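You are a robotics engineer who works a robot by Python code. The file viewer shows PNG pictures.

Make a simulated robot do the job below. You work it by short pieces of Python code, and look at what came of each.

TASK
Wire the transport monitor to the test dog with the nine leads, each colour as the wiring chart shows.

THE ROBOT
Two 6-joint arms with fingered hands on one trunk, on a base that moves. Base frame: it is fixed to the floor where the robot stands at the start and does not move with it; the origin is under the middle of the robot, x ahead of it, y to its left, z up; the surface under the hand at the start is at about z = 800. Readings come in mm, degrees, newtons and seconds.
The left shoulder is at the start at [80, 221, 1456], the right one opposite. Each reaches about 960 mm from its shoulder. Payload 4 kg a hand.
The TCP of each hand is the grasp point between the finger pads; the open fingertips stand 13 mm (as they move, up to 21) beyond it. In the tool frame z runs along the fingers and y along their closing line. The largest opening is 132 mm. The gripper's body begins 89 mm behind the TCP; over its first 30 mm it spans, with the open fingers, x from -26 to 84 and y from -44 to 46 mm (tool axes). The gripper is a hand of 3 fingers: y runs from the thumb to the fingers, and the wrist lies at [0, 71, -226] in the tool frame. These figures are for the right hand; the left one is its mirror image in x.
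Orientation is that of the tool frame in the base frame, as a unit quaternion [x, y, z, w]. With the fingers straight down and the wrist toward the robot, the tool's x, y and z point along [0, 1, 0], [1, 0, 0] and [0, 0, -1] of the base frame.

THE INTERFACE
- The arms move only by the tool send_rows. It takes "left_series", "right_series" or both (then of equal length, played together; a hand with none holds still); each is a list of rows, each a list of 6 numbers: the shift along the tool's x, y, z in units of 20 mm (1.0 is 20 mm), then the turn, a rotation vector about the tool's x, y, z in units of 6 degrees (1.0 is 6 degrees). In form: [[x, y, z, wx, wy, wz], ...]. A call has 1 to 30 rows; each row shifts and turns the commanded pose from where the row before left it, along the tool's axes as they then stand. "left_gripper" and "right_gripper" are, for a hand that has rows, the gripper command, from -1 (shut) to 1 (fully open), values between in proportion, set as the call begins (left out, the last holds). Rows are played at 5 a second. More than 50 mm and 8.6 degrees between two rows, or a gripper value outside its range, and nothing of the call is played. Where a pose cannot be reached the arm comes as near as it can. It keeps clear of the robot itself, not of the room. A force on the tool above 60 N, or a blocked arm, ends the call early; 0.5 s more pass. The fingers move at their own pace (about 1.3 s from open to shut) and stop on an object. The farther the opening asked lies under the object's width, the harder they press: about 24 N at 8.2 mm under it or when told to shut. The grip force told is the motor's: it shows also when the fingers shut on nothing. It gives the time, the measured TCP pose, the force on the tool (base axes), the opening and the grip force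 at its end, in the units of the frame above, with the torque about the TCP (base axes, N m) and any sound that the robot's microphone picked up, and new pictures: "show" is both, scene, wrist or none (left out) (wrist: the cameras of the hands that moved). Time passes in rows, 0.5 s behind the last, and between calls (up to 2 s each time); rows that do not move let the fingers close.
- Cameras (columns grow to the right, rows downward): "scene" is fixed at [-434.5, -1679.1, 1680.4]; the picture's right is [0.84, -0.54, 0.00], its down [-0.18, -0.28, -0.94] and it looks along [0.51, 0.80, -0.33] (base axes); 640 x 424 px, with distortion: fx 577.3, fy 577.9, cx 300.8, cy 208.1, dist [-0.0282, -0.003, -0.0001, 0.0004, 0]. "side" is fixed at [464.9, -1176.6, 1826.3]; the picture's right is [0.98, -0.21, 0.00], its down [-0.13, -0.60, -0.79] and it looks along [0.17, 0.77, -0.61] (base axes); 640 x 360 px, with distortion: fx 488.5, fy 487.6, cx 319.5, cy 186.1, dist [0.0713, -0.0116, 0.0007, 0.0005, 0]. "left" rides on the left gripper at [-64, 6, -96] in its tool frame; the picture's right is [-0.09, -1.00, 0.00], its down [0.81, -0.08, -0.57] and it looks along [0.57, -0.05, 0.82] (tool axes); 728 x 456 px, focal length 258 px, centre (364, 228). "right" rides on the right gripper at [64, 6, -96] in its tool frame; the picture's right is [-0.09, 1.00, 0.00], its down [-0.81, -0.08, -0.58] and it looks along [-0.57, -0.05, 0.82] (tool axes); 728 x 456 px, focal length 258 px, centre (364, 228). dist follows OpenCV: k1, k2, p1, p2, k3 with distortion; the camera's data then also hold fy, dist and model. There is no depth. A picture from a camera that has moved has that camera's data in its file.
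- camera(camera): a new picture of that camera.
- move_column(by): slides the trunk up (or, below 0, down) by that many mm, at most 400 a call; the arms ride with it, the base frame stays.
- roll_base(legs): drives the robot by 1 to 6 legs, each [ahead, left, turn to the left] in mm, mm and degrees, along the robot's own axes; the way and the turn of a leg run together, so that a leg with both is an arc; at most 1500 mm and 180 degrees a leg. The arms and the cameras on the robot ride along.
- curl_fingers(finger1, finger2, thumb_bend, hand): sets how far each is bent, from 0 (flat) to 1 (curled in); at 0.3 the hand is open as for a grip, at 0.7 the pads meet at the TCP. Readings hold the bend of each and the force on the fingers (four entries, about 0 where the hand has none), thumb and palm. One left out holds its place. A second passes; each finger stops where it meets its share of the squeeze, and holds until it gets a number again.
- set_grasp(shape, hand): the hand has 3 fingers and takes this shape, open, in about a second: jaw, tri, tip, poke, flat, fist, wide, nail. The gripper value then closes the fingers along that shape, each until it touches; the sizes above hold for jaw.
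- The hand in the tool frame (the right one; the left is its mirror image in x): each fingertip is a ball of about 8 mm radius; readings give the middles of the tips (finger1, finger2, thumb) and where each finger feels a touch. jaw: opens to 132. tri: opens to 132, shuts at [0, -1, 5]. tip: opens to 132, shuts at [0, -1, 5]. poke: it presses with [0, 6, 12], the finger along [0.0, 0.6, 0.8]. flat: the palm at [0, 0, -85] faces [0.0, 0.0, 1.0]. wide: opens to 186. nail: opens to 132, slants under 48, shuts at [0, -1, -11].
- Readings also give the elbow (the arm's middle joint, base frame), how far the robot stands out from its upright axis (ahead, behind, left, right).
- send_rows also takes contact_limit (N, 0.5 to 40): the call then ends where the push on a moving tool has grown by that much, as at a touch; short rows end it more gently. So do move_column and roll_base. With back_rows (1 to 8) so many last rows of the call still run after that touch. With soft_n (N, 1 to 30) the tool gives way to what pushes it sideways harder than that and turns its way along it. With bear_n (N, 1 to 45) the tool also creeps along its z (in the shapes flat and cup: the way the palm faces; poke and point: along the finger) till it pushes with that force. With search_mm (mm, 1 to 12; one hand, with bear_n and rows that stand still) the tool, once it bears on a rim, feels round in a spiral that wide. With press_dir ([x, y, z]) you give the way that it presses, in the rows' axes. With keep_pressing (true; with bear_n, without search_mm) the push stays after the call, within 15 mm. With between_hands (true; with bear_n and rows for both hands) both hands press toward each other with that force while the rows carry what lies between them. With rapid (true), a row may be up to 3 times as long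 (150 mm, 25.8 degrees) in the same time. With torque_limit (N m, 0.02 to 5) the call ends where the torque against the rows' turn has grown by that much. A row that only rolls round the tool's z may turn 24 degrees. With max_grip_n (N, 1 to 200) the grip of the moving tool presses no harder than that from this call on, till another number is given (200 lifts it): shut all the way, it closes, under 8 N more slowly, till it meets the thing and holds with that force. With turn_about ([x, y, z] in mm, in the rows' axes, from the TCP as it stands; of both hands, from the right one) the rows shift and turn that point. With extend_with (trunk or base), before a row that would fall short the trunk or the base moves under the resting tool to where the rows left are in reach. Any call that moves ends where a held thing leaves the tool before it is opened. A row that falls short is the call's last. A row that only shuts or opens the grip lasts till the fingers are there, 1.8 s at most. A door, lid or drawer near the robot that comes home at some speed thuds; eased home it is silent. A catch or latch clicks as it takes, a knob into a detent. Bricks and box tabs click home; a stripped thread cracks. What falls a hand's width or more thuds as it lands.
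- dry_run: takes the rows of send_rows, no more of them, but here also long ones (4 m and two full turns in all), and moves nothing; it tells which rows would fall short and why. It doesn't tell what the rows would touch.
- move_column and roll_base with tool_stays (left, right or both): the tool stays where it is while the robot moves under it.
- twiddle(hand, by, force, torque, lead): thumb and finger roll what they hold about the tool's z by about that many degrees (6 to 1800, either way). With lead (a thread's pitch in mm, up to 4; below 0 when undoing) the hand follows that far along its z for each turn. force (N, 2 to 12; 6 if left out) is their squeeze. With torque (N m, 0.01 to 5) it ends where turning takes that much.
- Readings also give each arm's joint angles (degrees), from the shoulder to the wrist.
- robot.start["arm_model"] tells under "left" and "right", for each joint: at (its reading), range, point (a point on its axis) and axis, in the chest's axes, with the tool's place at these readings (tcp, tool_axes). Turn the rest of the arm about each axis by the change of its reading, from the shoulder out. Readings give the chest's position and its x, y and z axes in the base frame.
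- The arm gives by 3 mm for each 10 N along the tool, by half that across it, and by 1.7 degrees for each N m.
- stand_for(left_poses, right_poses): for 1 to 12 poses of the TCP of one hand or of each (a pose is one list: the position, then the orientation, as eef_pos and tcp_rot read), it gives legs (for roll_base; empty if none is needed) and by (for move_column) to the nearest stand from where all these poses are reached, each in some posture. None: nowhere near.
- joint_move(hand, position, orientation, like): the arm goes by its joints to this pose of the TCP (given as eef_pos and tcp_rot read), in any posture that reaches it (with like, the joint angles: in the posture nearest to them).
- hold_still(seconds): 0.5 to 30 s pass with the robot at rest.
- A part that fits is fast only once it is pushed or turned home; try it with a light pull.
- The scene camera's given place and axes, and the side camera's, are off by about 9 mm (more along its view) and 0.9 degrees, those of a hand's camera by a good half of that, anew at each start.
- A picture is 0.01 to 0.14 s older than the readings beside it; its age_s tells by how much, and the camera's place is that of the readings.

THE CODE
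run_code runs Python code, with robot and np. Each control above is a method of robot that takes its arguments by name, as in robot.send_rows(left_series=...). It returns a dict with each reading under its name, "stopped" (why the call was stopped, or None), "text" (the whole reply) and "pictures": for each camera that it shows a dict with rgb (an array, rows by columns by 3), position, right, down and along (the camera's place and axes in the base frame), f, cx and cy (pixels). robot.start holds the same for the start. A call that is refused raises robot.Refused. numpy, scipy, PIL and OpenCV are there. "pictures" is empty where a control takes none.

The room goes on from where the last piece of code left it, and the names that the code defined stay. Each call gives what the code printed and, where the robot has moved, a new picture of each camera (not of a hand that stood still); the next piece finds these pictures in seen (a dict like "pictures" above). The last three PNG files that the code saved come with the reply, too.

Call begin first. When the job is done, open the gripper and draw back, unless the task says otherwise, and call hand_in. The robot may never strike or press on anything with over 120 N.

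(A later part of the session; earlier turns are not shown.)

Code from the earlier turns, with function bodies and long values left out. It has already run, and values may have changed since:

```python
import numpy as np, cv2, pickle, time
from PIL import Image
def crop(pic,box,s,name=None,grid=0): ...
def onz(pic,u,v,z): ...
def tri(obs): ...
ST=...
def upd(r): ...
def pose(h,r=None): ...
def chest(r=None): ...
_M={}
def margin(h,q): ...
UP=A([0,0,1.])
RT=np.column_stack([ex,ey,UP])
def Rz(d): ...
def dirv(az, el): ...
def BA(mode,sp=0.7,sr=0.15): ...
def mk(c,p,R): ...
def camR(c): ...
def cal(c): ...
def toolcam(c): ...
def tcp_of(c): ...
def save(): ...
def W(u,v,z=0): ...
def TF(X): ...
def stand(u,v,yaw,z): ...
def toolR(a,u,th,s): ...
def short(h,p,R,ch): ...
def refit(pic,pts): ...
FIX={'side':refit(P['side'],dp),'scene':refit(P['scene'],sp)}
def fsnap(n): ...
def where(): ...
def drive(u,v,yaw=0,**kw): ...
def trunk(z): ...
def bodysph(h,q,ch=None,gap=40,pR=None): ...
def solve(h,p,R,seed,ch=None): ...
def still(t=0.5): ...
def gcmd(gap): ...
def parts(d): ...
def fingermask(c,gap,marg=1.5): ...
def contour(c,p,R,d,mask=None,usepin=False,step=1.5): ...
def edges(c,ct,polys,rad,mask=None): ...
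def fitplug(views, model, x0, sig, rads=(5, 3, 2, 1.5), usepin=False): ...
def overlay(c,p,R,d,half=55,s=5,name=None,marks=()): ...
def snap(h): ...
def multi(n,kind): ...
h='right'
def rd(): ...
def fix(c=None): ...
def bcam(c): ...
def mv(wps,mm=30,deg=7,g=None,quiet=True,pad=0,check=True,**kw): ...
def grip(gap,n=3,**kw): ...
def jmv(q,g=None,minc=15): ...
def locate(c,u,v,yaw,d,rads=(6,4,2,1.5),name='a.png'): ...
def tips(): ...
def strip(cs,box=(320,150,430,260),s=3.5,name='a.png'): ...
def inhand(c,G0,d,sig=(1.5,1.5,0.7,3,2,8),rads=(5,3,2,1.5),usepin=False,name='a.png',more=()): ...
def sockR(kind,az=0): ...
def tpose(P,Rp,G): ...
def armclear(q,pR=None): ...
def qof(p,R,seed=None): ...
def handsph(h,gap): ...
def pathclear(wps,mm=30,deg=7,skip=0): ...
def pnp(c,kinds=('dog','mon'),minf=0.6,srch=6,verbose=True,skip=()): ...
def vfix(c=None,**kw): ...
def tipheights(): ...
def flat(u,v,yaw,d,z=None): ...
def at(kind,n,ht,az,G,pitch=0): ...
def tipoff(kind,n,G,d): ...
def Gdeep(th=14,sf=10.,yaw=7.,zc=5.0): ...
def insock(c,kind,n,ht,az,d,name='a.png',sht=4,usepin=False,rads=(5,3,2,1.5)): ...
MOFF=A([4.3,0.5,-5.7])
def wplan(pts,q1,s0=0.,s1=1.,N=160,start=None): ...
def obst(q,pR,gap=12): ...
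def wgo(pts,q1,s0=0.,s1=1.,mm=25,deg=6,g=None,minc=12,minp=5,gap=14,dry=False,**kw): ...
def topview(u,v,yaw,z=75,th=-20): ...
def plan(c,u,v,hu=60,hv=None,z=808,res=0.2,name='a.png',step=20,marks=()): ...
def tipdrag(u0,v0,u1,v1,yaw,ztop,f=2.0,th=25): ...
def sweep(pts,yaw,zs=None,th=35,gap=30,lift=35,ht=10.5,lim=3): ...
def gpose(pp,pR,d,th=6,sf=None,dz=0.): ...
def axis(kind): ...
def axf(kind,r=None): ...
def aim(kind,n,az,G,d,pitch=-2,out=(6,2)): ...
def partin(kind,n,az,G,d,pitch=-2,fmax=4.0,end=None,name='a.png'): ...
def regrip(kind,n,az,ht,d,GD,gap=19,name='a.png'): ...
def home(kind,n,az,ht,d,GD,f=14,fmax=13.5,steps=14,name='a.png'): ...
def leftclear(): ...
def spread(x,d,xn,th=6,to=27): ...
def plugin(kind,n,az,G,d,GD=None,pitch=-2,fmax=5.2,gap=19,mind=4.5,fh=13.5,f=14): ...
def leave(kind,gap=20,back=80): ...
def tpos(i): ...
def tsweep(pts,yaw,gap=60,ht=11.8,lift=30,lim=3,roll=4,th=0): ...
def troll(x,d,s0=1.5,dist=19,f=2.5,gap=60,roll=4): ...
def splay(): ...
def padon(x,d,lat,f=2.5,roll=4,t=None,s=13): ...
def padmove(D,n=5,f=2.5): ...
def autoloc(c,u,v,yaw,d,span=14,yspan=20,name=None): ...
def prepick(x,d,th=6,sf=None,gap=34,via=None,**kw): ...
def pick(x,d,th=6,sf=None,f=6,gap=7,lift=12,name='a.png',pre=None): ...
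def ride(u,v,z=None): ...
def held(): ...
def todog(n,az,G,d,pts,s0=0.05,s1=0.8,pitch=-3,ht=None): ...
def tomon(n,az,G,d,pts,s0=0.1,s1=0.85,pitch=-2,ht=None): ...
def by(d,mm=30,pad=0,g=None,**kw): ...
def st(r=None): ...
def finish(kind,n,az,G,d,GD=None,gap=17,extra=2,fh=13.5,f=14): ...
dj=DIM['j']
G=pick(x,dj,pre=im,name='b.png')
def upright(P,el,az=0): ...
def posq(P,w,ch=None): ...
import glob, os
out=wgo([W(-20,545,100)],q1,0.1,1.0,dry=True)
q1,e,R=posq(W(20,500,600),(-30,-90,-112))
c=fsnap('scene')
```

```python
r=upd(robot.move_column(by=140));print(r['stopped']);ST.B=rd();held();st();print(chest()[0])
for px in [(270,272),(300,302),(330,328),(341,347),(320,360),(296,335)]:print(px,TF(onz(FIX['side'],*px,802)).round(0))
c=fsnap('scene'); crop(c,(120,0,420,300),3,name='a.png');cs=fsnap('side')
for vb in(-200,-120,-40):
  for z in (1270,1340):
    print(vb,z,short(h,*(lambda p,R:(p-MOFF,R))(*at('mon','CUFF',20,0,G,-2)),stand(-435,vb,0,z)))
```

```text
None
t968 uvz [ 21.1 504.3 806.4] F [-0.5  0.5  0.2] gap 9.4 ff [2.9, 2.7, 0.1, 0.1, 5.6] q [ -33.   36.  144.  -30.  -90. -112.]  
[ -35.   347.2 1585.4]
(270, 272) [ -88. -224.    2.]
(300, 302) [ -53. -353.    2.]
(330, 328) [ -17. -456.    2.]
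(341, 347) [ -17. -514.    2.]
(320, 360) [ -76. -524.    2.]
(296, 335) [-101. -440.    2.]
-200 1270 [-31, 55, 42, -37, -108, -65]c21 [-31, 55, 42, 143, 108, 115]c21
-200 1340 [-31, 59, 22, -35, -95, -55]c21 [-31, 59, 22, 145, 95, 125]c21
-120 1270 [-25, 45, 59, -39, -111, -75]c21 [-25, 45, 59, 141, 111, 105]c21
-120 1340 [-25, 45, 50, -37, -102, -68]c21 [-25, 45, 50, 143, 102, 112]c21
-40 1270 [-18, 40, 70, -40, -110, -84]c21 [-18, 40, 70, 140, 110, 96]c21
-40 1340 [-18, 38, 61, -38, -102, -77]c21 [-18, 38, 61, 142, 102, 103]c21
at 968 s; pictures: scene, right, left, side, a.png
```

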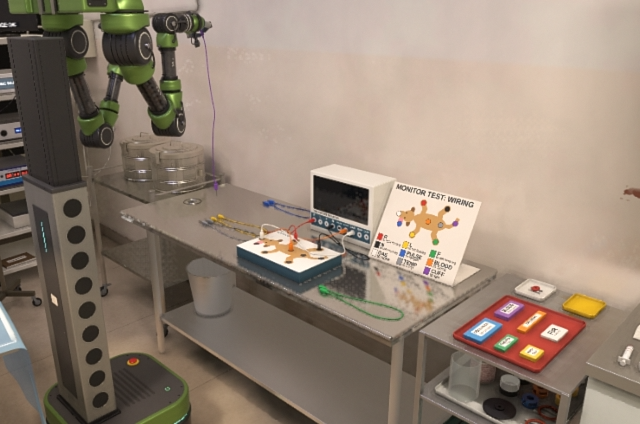

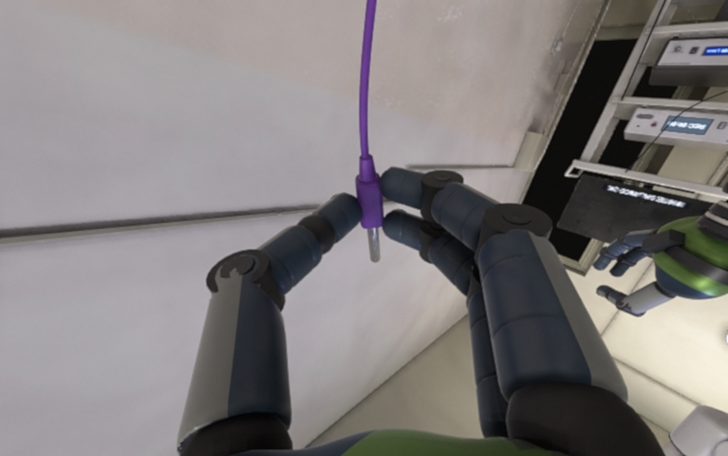

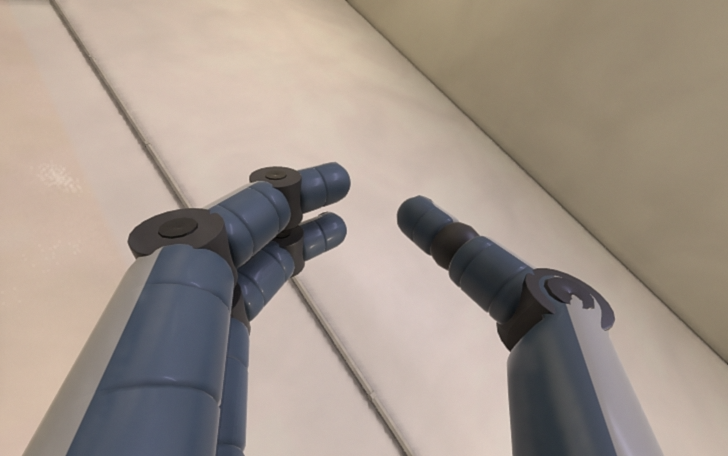

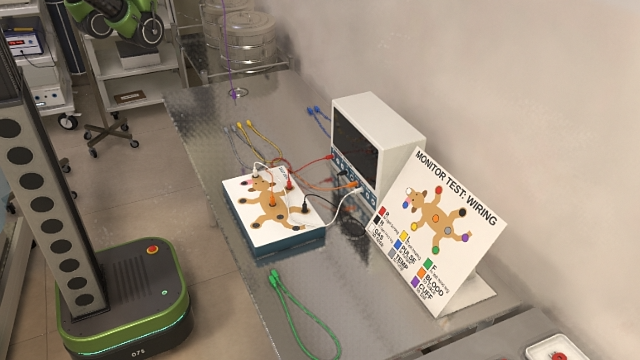

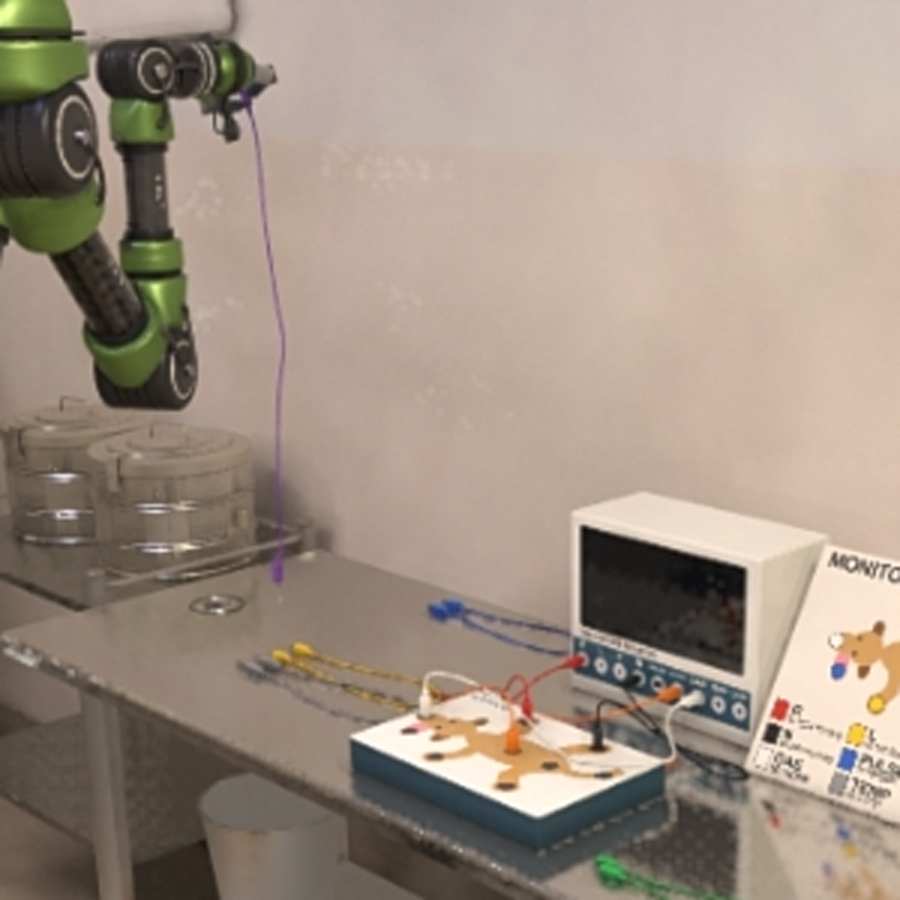

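```python
X,e=tri([(c,212.7,190.7),(cs,234,95)]);print(TF(X),e)
q1,e,R=posq(W(30,480,890),(-30,-90,-112));print(q1,e,(R@G[1][:,0])@RT,margin(h,q1))
wgo([],q1,0.0,1.0,mm=10,deg=3);held();st();still(2)
ride(-519,200);held();still(1)
ride(-500,-100);held();st()
c=fsnap('scene');cs=fsnap('side');os.remove('a.png')
```

```text
[ 62.76 546.8  143.68] [0.81, 0.95]
[ -29.99   45.94  142.15  -30.    -90.   -112.  ] 0.011091764481793762 [-0.03  0.35  0.93] 4.850741489592167
wgo clearance (444.9, 'table', 'upper48') (418.9, 'plugGAS', 'upper48') min|j5| 90 elbow z 1303
t974 uvz [ 28.9 480.8 892.4] F [ 0.1 -0.2 -0.4] gap 9.8 ff [2.6, 2.8, 0.0, 0.0, 5.3] q [ -30.   46.  143.  -29.  -90. -112.]  
base [-517.86  200.09    0.48]  
base [-504.52  -96.52    0.18]  
t982 uvz [ 43.4 -89.8 891.2] F [ 0.2  0.1 -1. ] gap 9.8 ff [2.7, 2.9, 0.0, 0.0, 5.3] q [ -30.   46.  143.  -30.  -90. -112.]
at 983 s; pictures: scene, right, left, side
```

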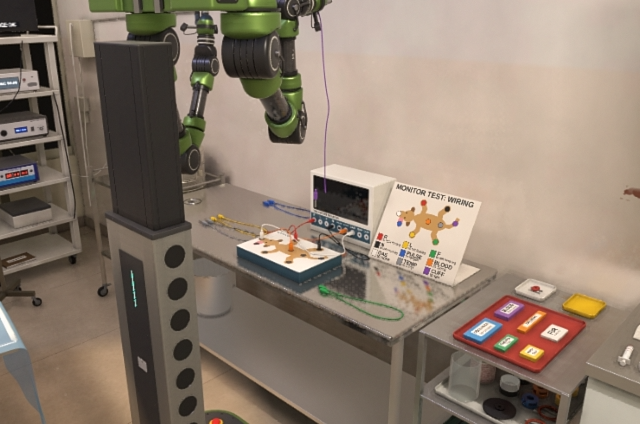

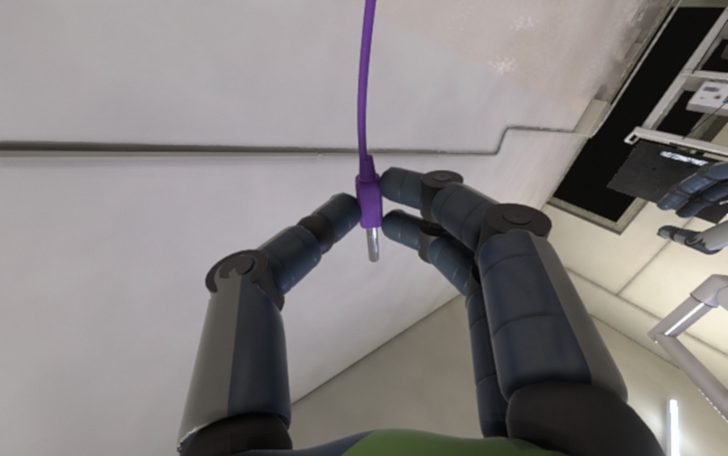

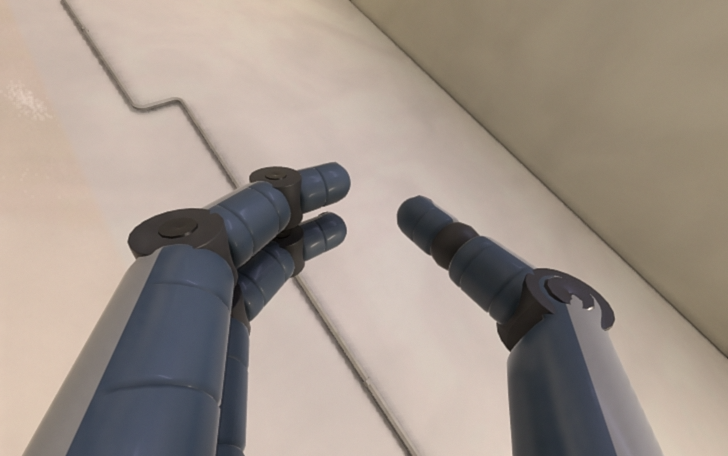

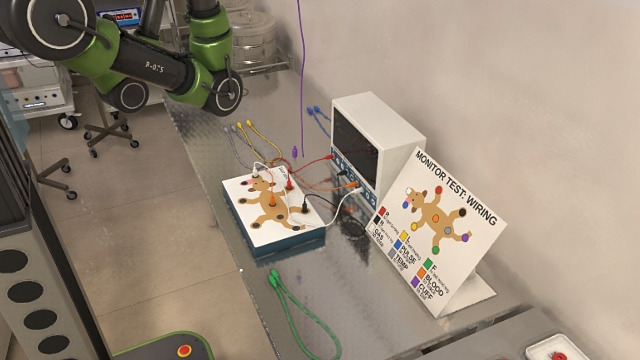

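```python
ims=[]
for k in range(4):
    still(1.3);c=fsnap('scene');cs=fsnap('side')
    ims.append(np.vstack([crop(c,(290,150,360,230),4),crop(cs,(265,110,335,190),4)]))
Image.fromarray(np.hstack(ims)).save('a.png');st()
```

```text
t991 uvz [ 44.5 -89.5 891.7] F [ 0.2 -0.4 -0.3] gap 10.2 ff [2.7, 2.3, 0.0, 0.0, 5.0] q [ -30.   46.  143.  -30.  -90. -112.]
at 991 s; pictures: scene, side, a.png
```

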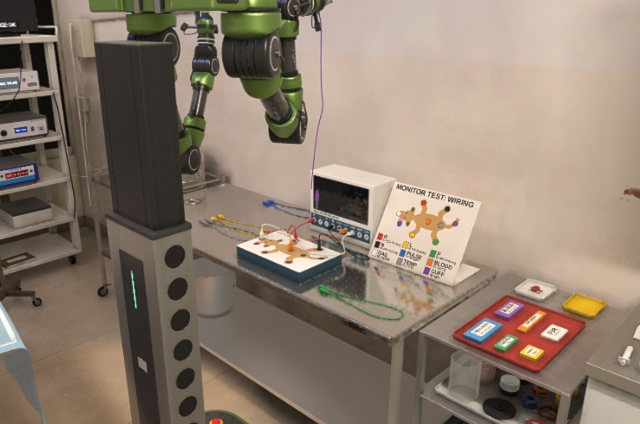

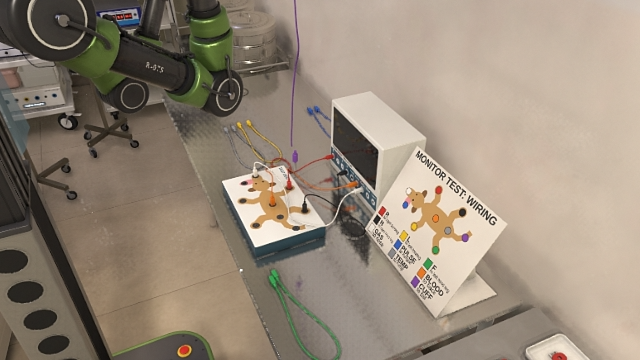

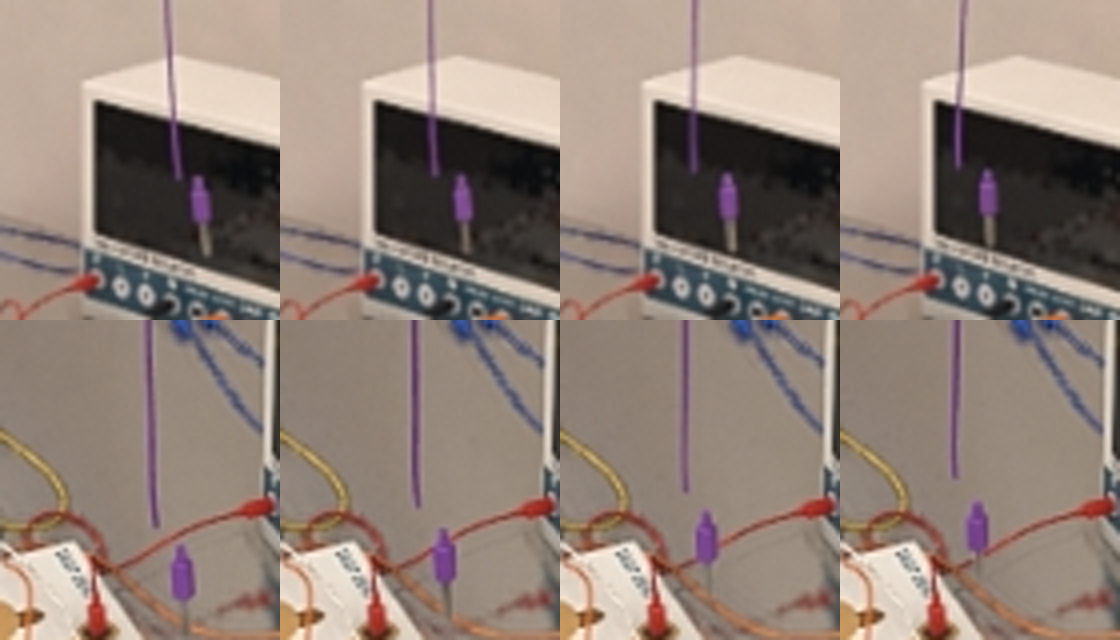

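```python
c=snap(h);G1,im=inhand(c,G,dj,sig=(1,1.5,0.5,8,2,4),usepin=True,name='b.png');tips()
q1,e,R=posq(W(90,-410,770),(-30,-90,-105));print(q1,e,(R@G[1][:,0])@RT,margin(h,q1))
wgo([W(50,-230,870)],q1,0.0,1.0,mm=14,deg=3);held();st()
r=upd(robot.move_column(by=-100));ST.B=rd();held();st()
c=fsnap('scene');cs=fsnap('side');os.remove('a.png')
```

```text
in hand dx [ 0.3  -0.6  -0.29 -0.62  0.43 -0.45] fit 0.30 front [-12.98  -1.71  11.25] axis [-0.99 -0.03  0.11]
   tips [[12.3, 10.9, 4.8], [-12.2, 11.3, 4.4], [0.4, -14.8, 3.6]] touch [[12.1, 4.7, 5.4], [-10.7, 4.7, 5.5], [-0.3, -6.4, 4.1]] gf 5.9
[   6.7    30.26  144.97  -30.    -90.   -105.  ] 0.012098132382040577 [0.33 0.18 0.93] 2.031254857611941
Traceback (most recent call last):
  File "code114", line 3, in <module>
    wgo([W(50,-230,870)],q1,0.0,1.0,mm=14,deg=3);held();st()
    ~~~^^^^^^^^^^^^^^^^^^^^^^^^^^^^^^^^^^^^^^^^^
RuntimeError: wplan fails at s=0.12 q=[ -26.   44.  146.  -30.  -90. -111.] e=0
at 993 s; pictures: b.png
```

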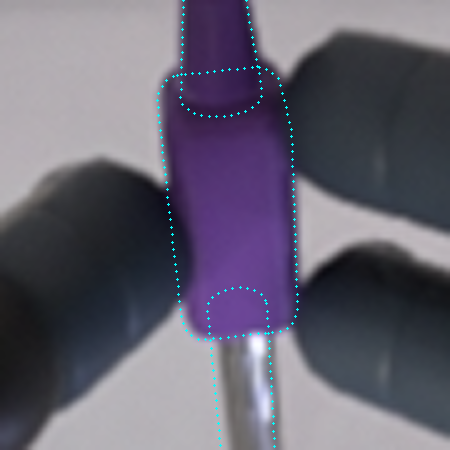

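```python
G=G1
q1,e,R=posq(W(130,-400,770),(-30,-90,-105));print(q1,e,(R@G[1][:,0])@RT,margin(h,q1))
wgo([W(115,-200,870)],q1,0.0,1.0,mm=14,deg=3);held();st()
r=upd(robot.move_column(by=-100));ST.B=rd();held();st()
c=fsnap('scene');cs=fsnap('side');os.remove('b.png')
```

```text
[   5.21   34.47  137.52  -30.    -90.   -105.  ] 0.0008882120057409277 [0.38 0.18 0.91] 9.4764401651002
wgo clearance (426.2, 'dog', 'upper48') (411.6, 'plugBLOOD', 'upper48') min|j5| 90 elbow z 1299
t1002 uvz [ 131.3 -399.9  769.8] F [-0.1 -0.1 -0.1] gap 10.1 ff [2.7, 3.1, 0.1, 0.0, 5.7] q [   5.   34.  138.  -30.  -90. -105.]  
t1004 uvz [ 130.4 -399.2  669.8] F [-0.2 -0.1 -0.7] gap 10.1 ff [2.8, 3.0, 0.0, 0.0, 5.7] q [   5.   34.  138.  -30.  -90. -104.]
at 1004 s; pictures: scene, right, left, side
```

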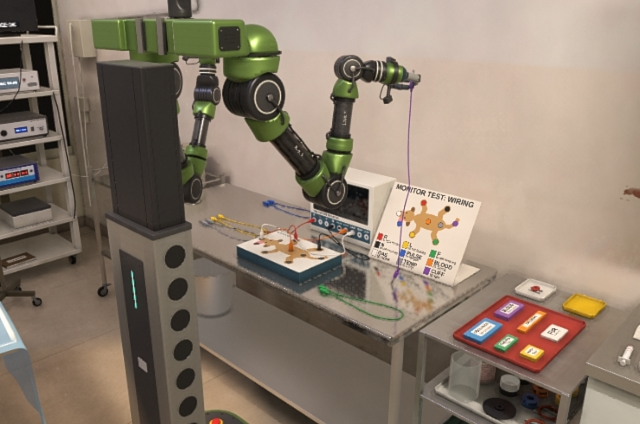

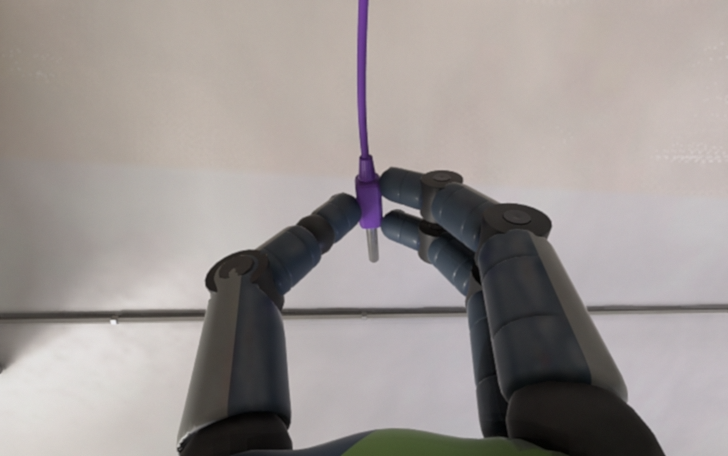

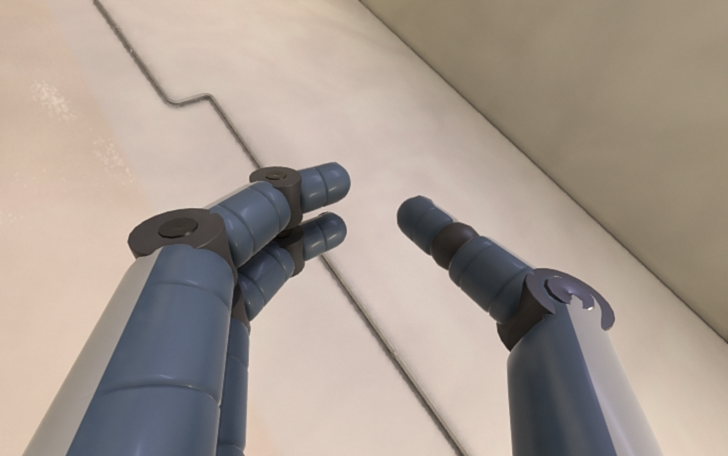

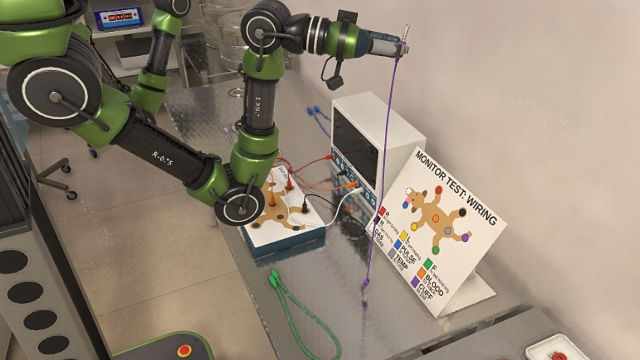

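```python
q1,e,R=posq(W(115,-325,590),(-32,-90,-100));print(q1,e,(R@G[1][:,0])@RT,margin(h,q1))
wgo([],q1,0.0,1.0,mm=10,deg=3);held();st()
drive(-437,-100);ST.B=rd();trunk(1335);ST.B=rd();ST.off=np.zeros(3);held();st();print(leftclear())
cs=fsnap('side');crop(cs,(240,120,500,360),3,name='a.png')
```

```text
[  -3.55   23.22  140.54  -32.    -90.   -100.  ] 7.932507645245219e-05 [0.45 0.16 0.88] 6.463882531143895
wgo clearance (301.8, 'table', 'upper48') (382.9, 'plugBLOOD', 'upper48') min|j5| 90 elbow z 1159
t1009 uvz [ 115.1 -325.3  590.1] F [-0.2  0.2 -0.5] gap 10.1 ff [2.7, 3.0, 0.0, 0.0, 5.7] q [  -3.   23.  141.  -32.  -89. -100.]  
base [-436.71 -102.69    0.38]  
t1014 uvz [ 181.3 -328.5  439.8] F [-0.5  0.7 -0.3] gap 10.1 ff [2.6, 3.0, 0.1, 0.1, 5.6] q [  -3.   23.  141.  -32.  -89. -100.]  
138.74631863070712
at 1014 s; pictures: scene, right, left, side, a.png
```

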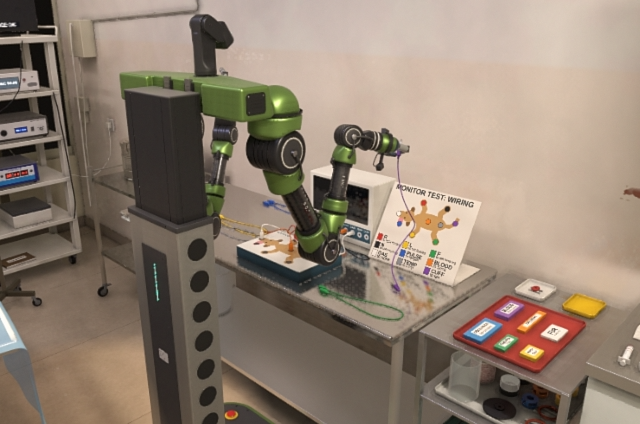

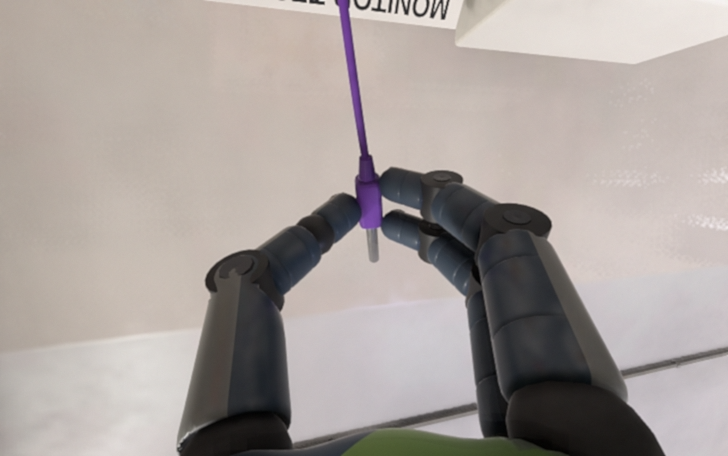

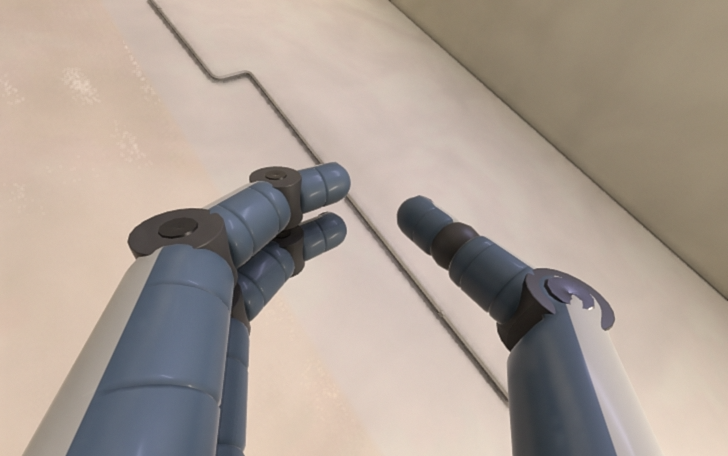

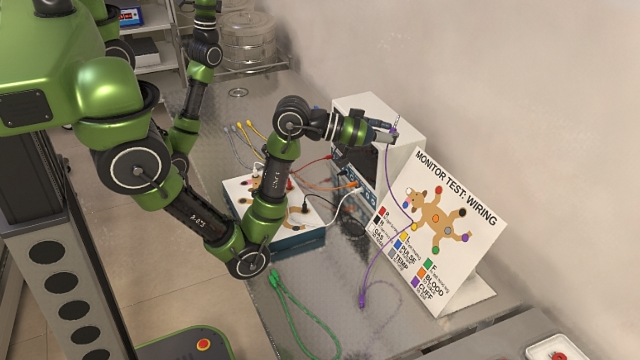

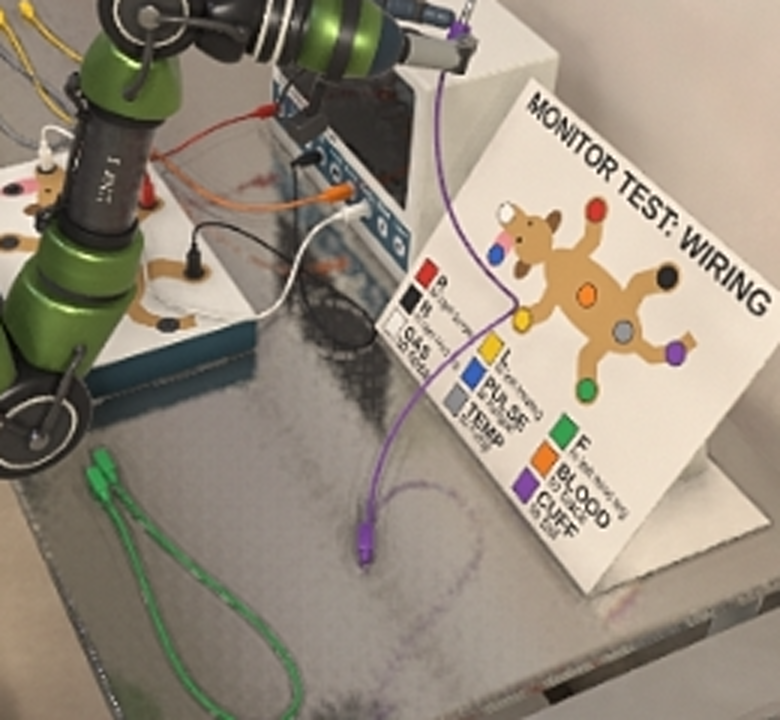

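```python
G=tomon('CUFF',0,G,dj,[W(175,-240,300),W(200,-160,170)],0.05,0.8,pitch=-2)
cs=fsnap('side');crop(cs,(240,120,500,360),3,name='b.png');tips()
```

```text
at depth [-23.  46.  47. -37. -99. -69.] {'tips': (1, 'mon'), 'fing': (2, 'mon'), 'body': (9, 'mon'), 'wrist': (10, 'mon'), 'fore': (15, 'mon'), 'elbow': (171, 'dog'), 'upper': (204, 'dog')} (90.0, 'plugN', 'hand35')
wgo clearance (64.0, 'mon', 'hand10') (37.7, 'plugN', 'hand35') min|j5| 89 elbow z 988
t1022 uvz [ 206.1 -124.1   53.7] F [ 0.2  0.1 -0.3] gap 9.8 ff [2.2, 3.0, 0.0, 0.0, 5.2] q [ -26.   34.   69.  -38. -108.  -73.]  
pnp ['mL', 'mF', 'mN', 'mTEMP', 'mCUFF'] shift [-0.5  1.3  0.5] [-0.07 -0.02 -0.14] maxres 0.14
in hand dx [-0.38  0.12  0.03  1.26 -0.88  0.01] fit 0.29 front [-12.64  -1.56  10.92] axis [-0.99 -0.03  0.09]
   tips [[12.2, 11.8, 5.3], [-12.2, 11.3, 4.4], [0.4, -14.8, 3.6]] touch [[12.0, 5.4, 5.0], [-10.5, 4.7, 5.5], [-0.1, -7.0, 3.2]] gf 5.7
at 1022 s; pictures: scene, right, side, a.png, b.png
```

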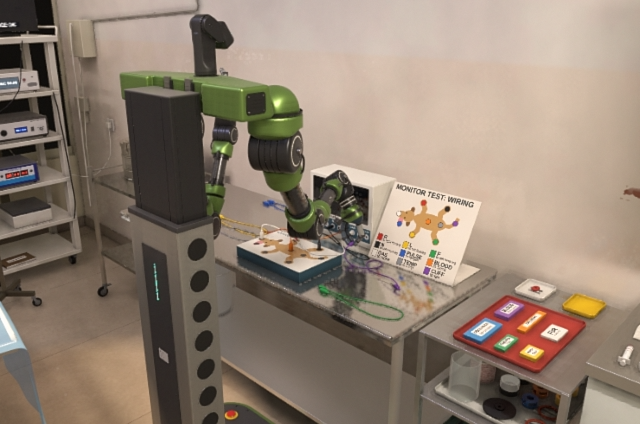

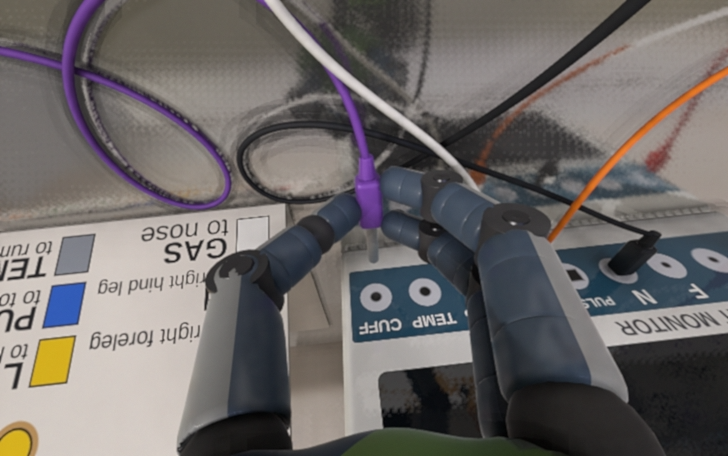

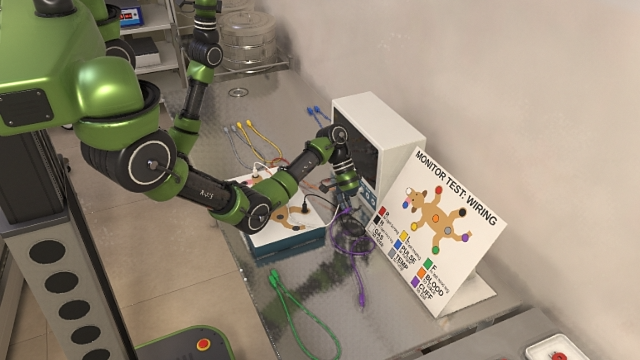

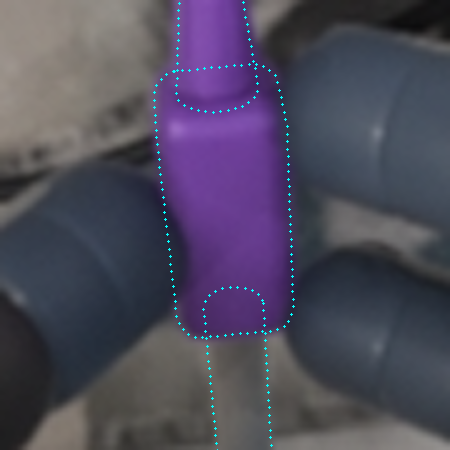

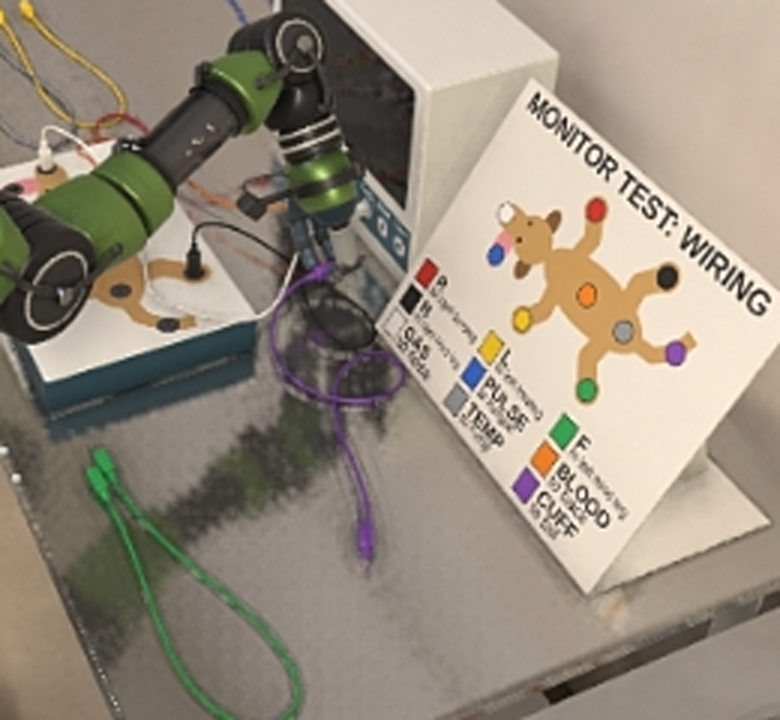

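```python
os.remove('b.png')
ht=partin('mon','CUFF',0,G,dj,-2,4.5,end=8.5);print(ht)
```

```text
tip [-1.5 -0.4 -0.1]
in hand dx [-0.68 -0.21  0.1   0.63 -0.99 -0.82] fit 0.32 front [-11.98  -1.99  10.42] axis [-1.   -0.04  0.07]
forces [-0.3, -0.4, 0.0, 0.1, 3.6, 6.1] tip [11.  -0.6  1. ] 
t1031 uvz [ 257.4 -122.6   55.7] F [-6.1 -0.2  1.4] gap 10.1 ff [3.0, 3.0, 0.1, 0.1, 6.3] q [ -24.   45.   49.  -37. -101.  -70.]  
19.0
at 1031 s; pictures: scene, right, side, a.png
```

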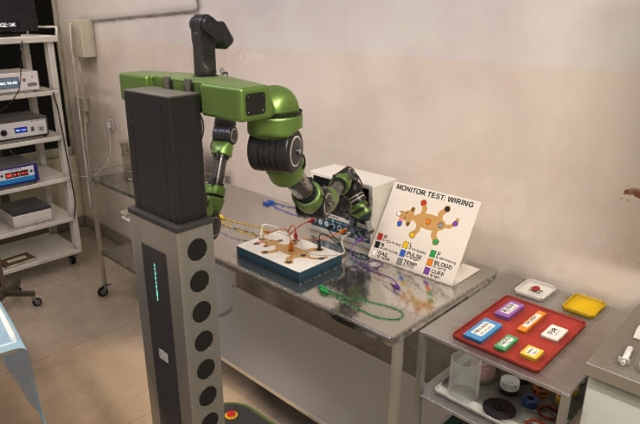

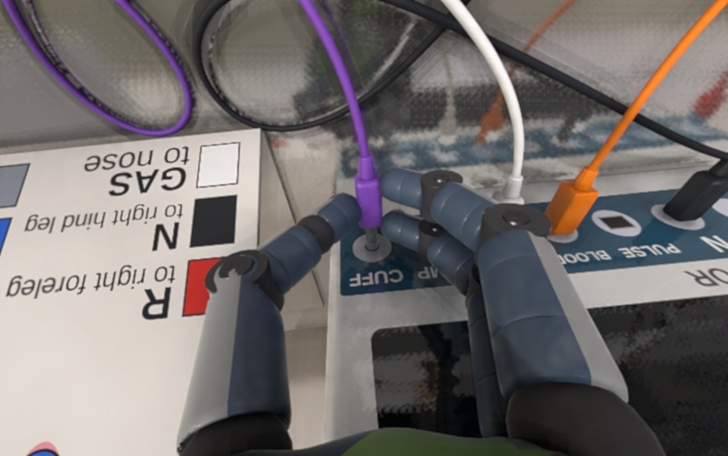

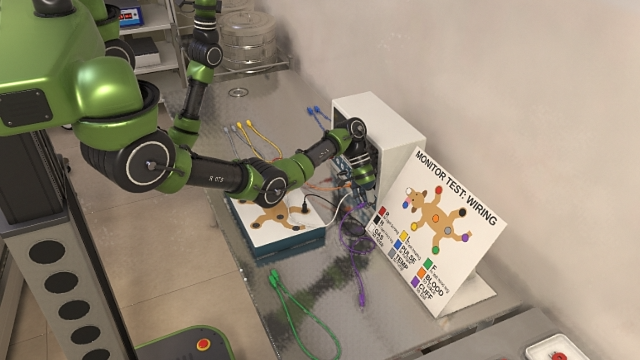

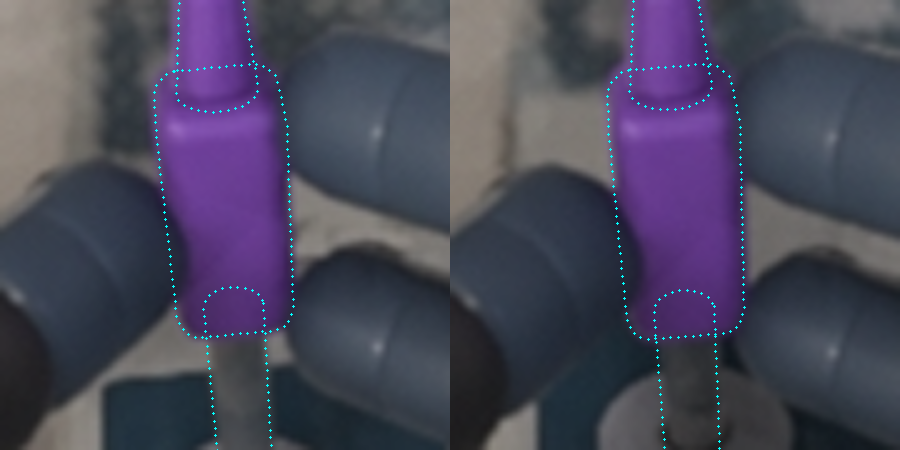

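```python
GD=Gdeep()
p2,R2=at('mon','CUFF',0,0,GD);q2=qof(p2,R2);print(q2.round(0),armclear(q2,(p2,R2)))
xs=regrip('mon','CUFF',0,ht,dj,GD,19);st()
```

```text
[-25.  41.  54. -44. -96. -71.] {'tips': (3, 'mon'), 'fing': (6, 'mon'), 'body': (20, 'mon'), 'wrist': (31, 'mon'), 'fore': (38, 'mon'), 'elbow': (147, 'dog'), 'upper': (175, 'dog')}
in socket: stands out 19.5 roll,pitch,yaw [ 1.47 -0.87 -0.39] fit 0.23
t1035 uvz [ 247.  -124.7   52.2] F [-0.4 -0.5  0.2] gap 17.8 ff [0.0, 0.0, 0.0, 0.0, 0.0] q [-26.  37.  61. -44. -99. -72.]
at 1035 s; pictures: scene, right, side, a.png
```

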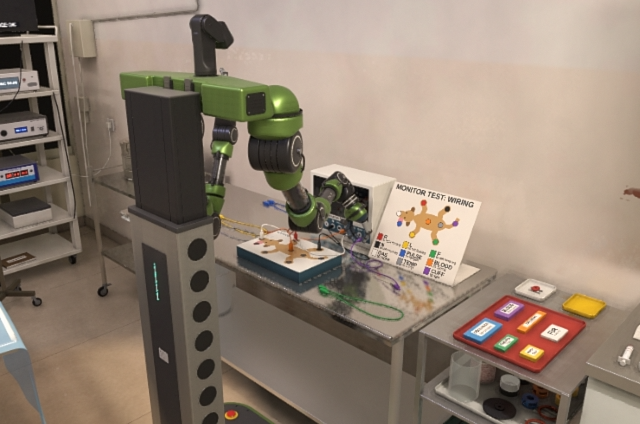

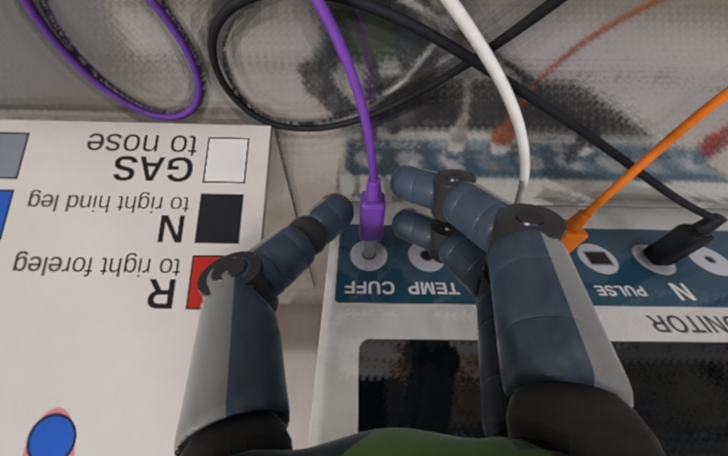

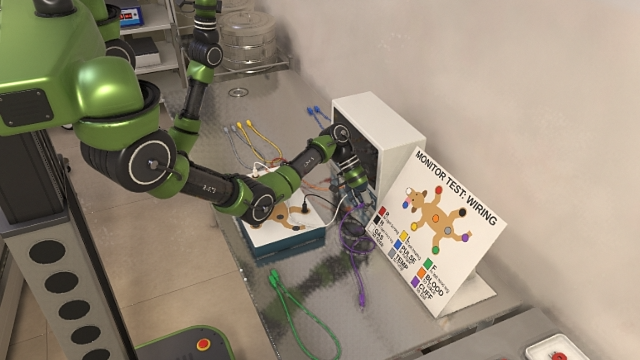

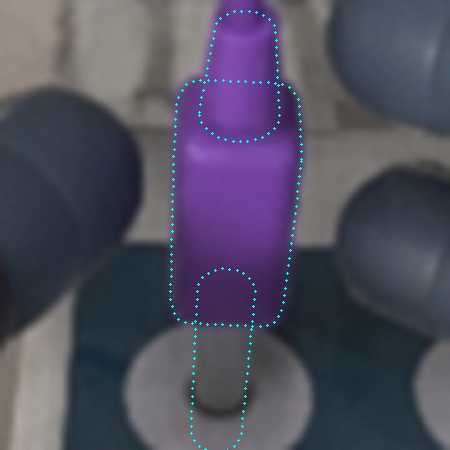

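```python
res=home('mon','CUFF',0,xs[0],dj,GD,f=14,fmax=13.5,steps=16);print(res)
```

```text
t1038 uvz [ 249.  -126.1   50.9] F [-0.4  0.2  0. ] gap 7.7 ff [6.6, 6.8, 0.0, 0.0, 13.1] q [-26.  37.  61. -44. -98. -72.]  
forces [3.6, 2.8, 3.1, 4.4, 5.9, 8.9, 8.9, 9.2, 9.1, 10.0, '8.8*', 11.3] heard: snap
t1049 uvz [ 267.8 -126.3   49.9] F [-11.3  -0.1   0.9] gap 8.5 ff [9.6, 7.7, 0.0, 0.0, 14.4] q [-25.  42.  53. -44. -96. -71.]  
in socket: stands out 1.0 roll,pitch,yaw [-1.65 -0.53 -1.8 ] fit 0.32
t1052 uvz [ 267.2 -125.7   50.4] F [ 0.4 -1.2 -0. ] gap 8.5 ff [6.5, 7.4, 0.1, 0.0, 14.2] q [-25.  41.  55. -44. -96. -71.]  
('heard: snap', array([ 1.05, -1.65, -0.53, -1.8 ,  0.2 , -0.01]))
at 1052 s; pictures: scene, right, side, a.png
```

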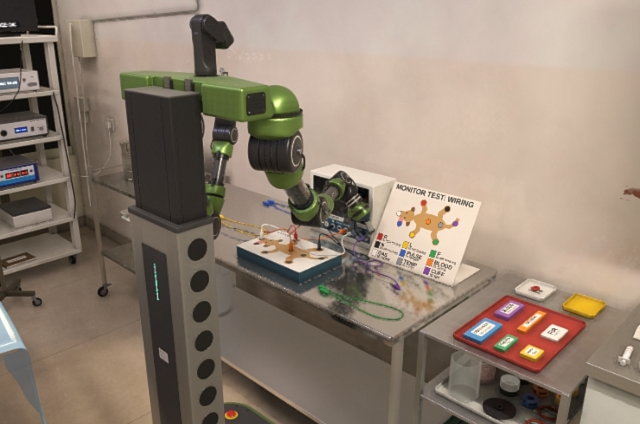

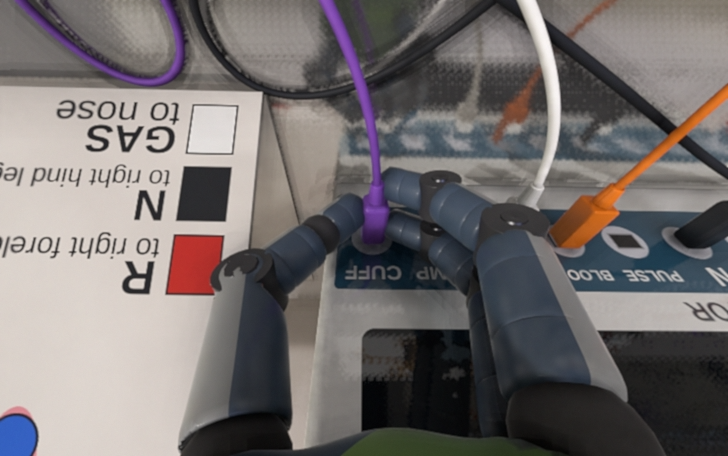

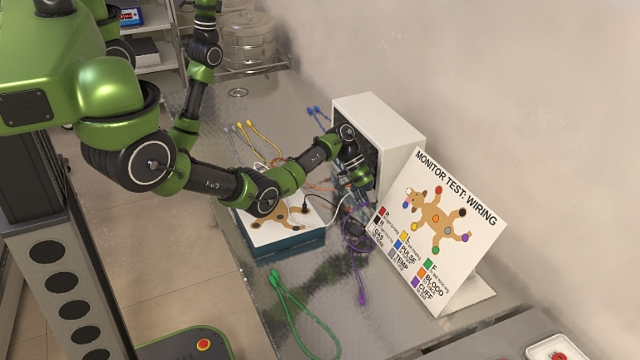

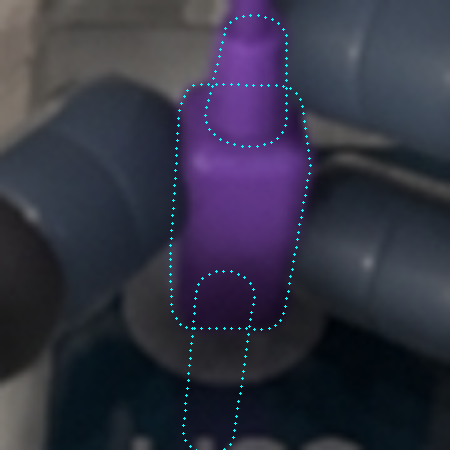

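```python
leave('mon');st()
cs=fsnap('side');crop(cs,(330,260,400,330),8,name='a.png',grid=10)
a=TF(onz(FIX['side'],362,306,804));b=TF(onz(FIX['side'],362,293,804));print(a,b)
yw=np.degrees(np.arctan2(-(a-b)[0],(a-b)[1]));print(yw)
pp,pR=flat(a[0],a[1],yw,dj);gp,gR=gpose(pp,pR,dj)
for ub,vb in((-437,-100),(-500,-50),(-560,0),(-560,-100)):
    print(ub,vb,short(h,gp-MOFF,gR,stand(ub,vb,0,1335)))
    for az in(0,20,40):print('    dog',az,short(h,*(lambda p,R:(p-MOFF,R))(*at('dog','CUFF',10,az,G,-2)),stand(ub,vb,0,1335)))
```

```text
t1055 uvz [ 221.5 -125.2  128.9] F [-0.1 -0.2  0.6] gap 19.8 ff [0.0, 0.0, 0.1, 0.0, 0.1] q [ -27.   35.   78.  -47. -110.  -82.]  
[  85.48 -431.53    4.  ] [ 105.91 -394.6     4.  ]
151.04719260197024
-437 -100 
    dog 0 [-42, -28, 110, -104, -4, -162]c29 [-42, -28, 110, 77, 4, 17]c29
    dog 20 [-16, -29, 111, 89, -41, -1]c35
    dog 40 [2, -21, 106, 84, -79, -1]c48
-500 -50 
    dog 0 [-21, -24, 107, 87, -17, 5]c29
    dog 20 [0, -20, 105, 85, -57, 2]c35
    dog 40 [11, -11, 97, 83, -88, 0]c48
-560 0 
    dog 0 [-6, -16, 102, 84, -31, 6]c29
    dog 20 [9, -11, 97, 84, -66, 3]c35
    dog 40 [17, 0, 86, 83, -94, 0]c48
-560 -100 
    dog 0 [-26, -12, 99, -106, 12, -162]c29 [-26, -12, 99, 74, -12, 18]c29
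    dog 20 [-10, -11, 97, 84, -48, 5]c35
    dog 40 [1, -2, 89, 84, -79, 2]c48
at 1055 s; pictures: scene, right, side, a.png
```

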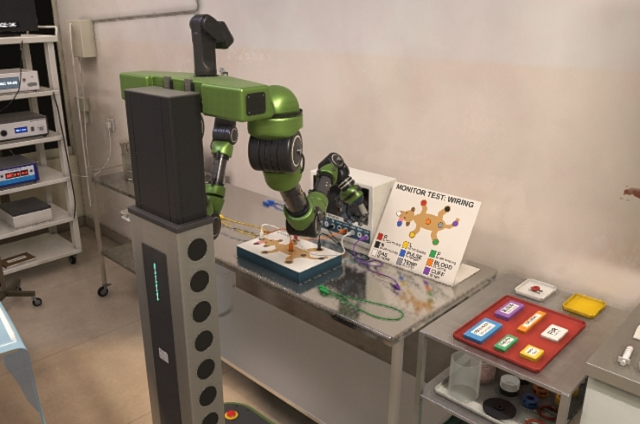

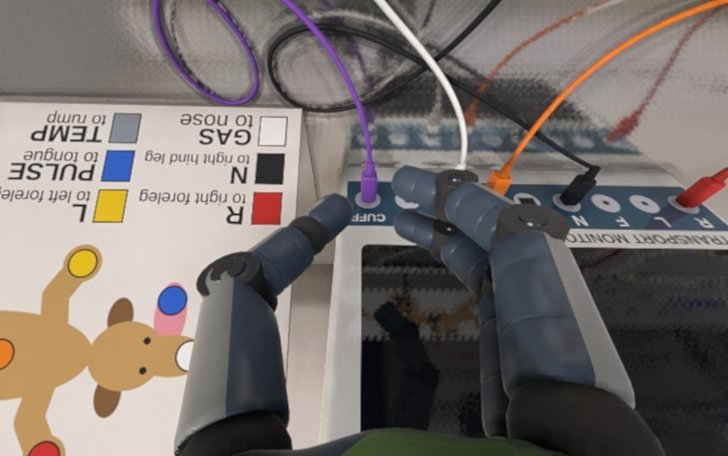

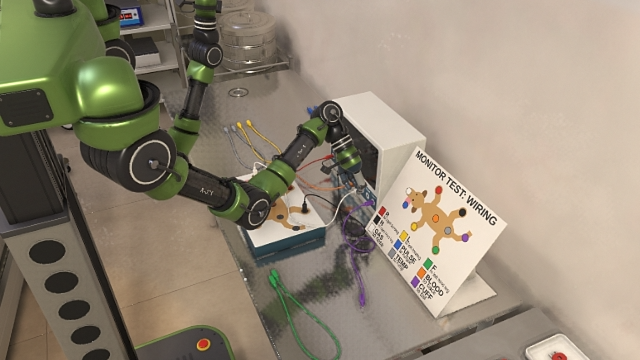

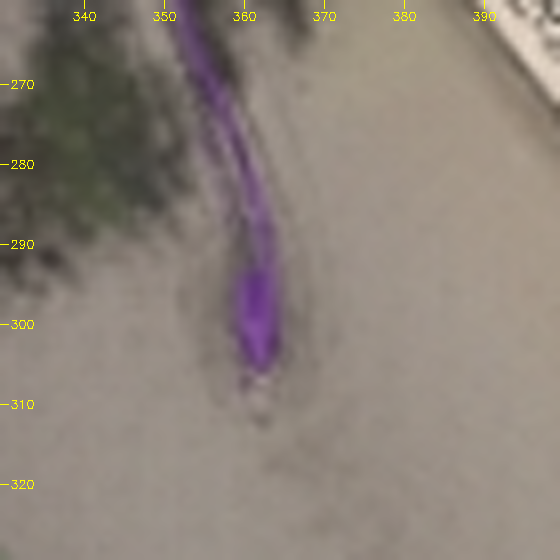

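```python
print(_M['right']['rng'].T)
for yw in(151,):
  pp,pR=flat(88,-428,yw,dj);gp,gR=gpose(pp,pR,dj)
  for ub,vb in((-420,-100),(-420,-200),(-420,-300),(-420,0)):
    for z in(1335,1400,1450,1500):print(yw,ub,vb,z,short(h,gp-MOFF,gR,stand(ub,vb,0,z)),'|',short(h,gp-MOFF+UP*25,gR,stand(ub,vb,0,z)))
```

```text
[[-107.  -66.    2. -164. -115. -172.]
 [ 107.  124.  147.  164.  115.  172.]]
151 -420 -100 1335  | 
151 -420 -100 1400  | 
151 -420 -100 1450  | 
151 -420 -100 1500 [12, 24, 51, 6, -112, 19]c131 | 
151 -420 -200 1335  | 
151 -420 -200 1400  | 
151 -420 -200 1450  | 
151 -420 -200 1500 [1, 21, 54, 14, -112, 31]c131 | 
151 -420 -300 1335  | 
151 -420 -300 1400  | 
151 -420 -300 1450  | 
151 -420 -300 1500 [-11, 23, 52, 20, -108, 42]c131 [-11, 23, 52, -160, 108, -138]c131 | [-11, 21, 59, 21, -113, 44]c144 [-11, 21, 59, -159, 113, -136]c144
151 -420 0 1335  | 
151 -420 0 1400  | 
151 -420 0 1450  | 
151 -420 0 1500 [23, 32, 37, -1, -108, 9]c131 | [23, 29, 47, -1, -114, 8]c144
at 1055 s; pictures: none, as the robot has not moved
```

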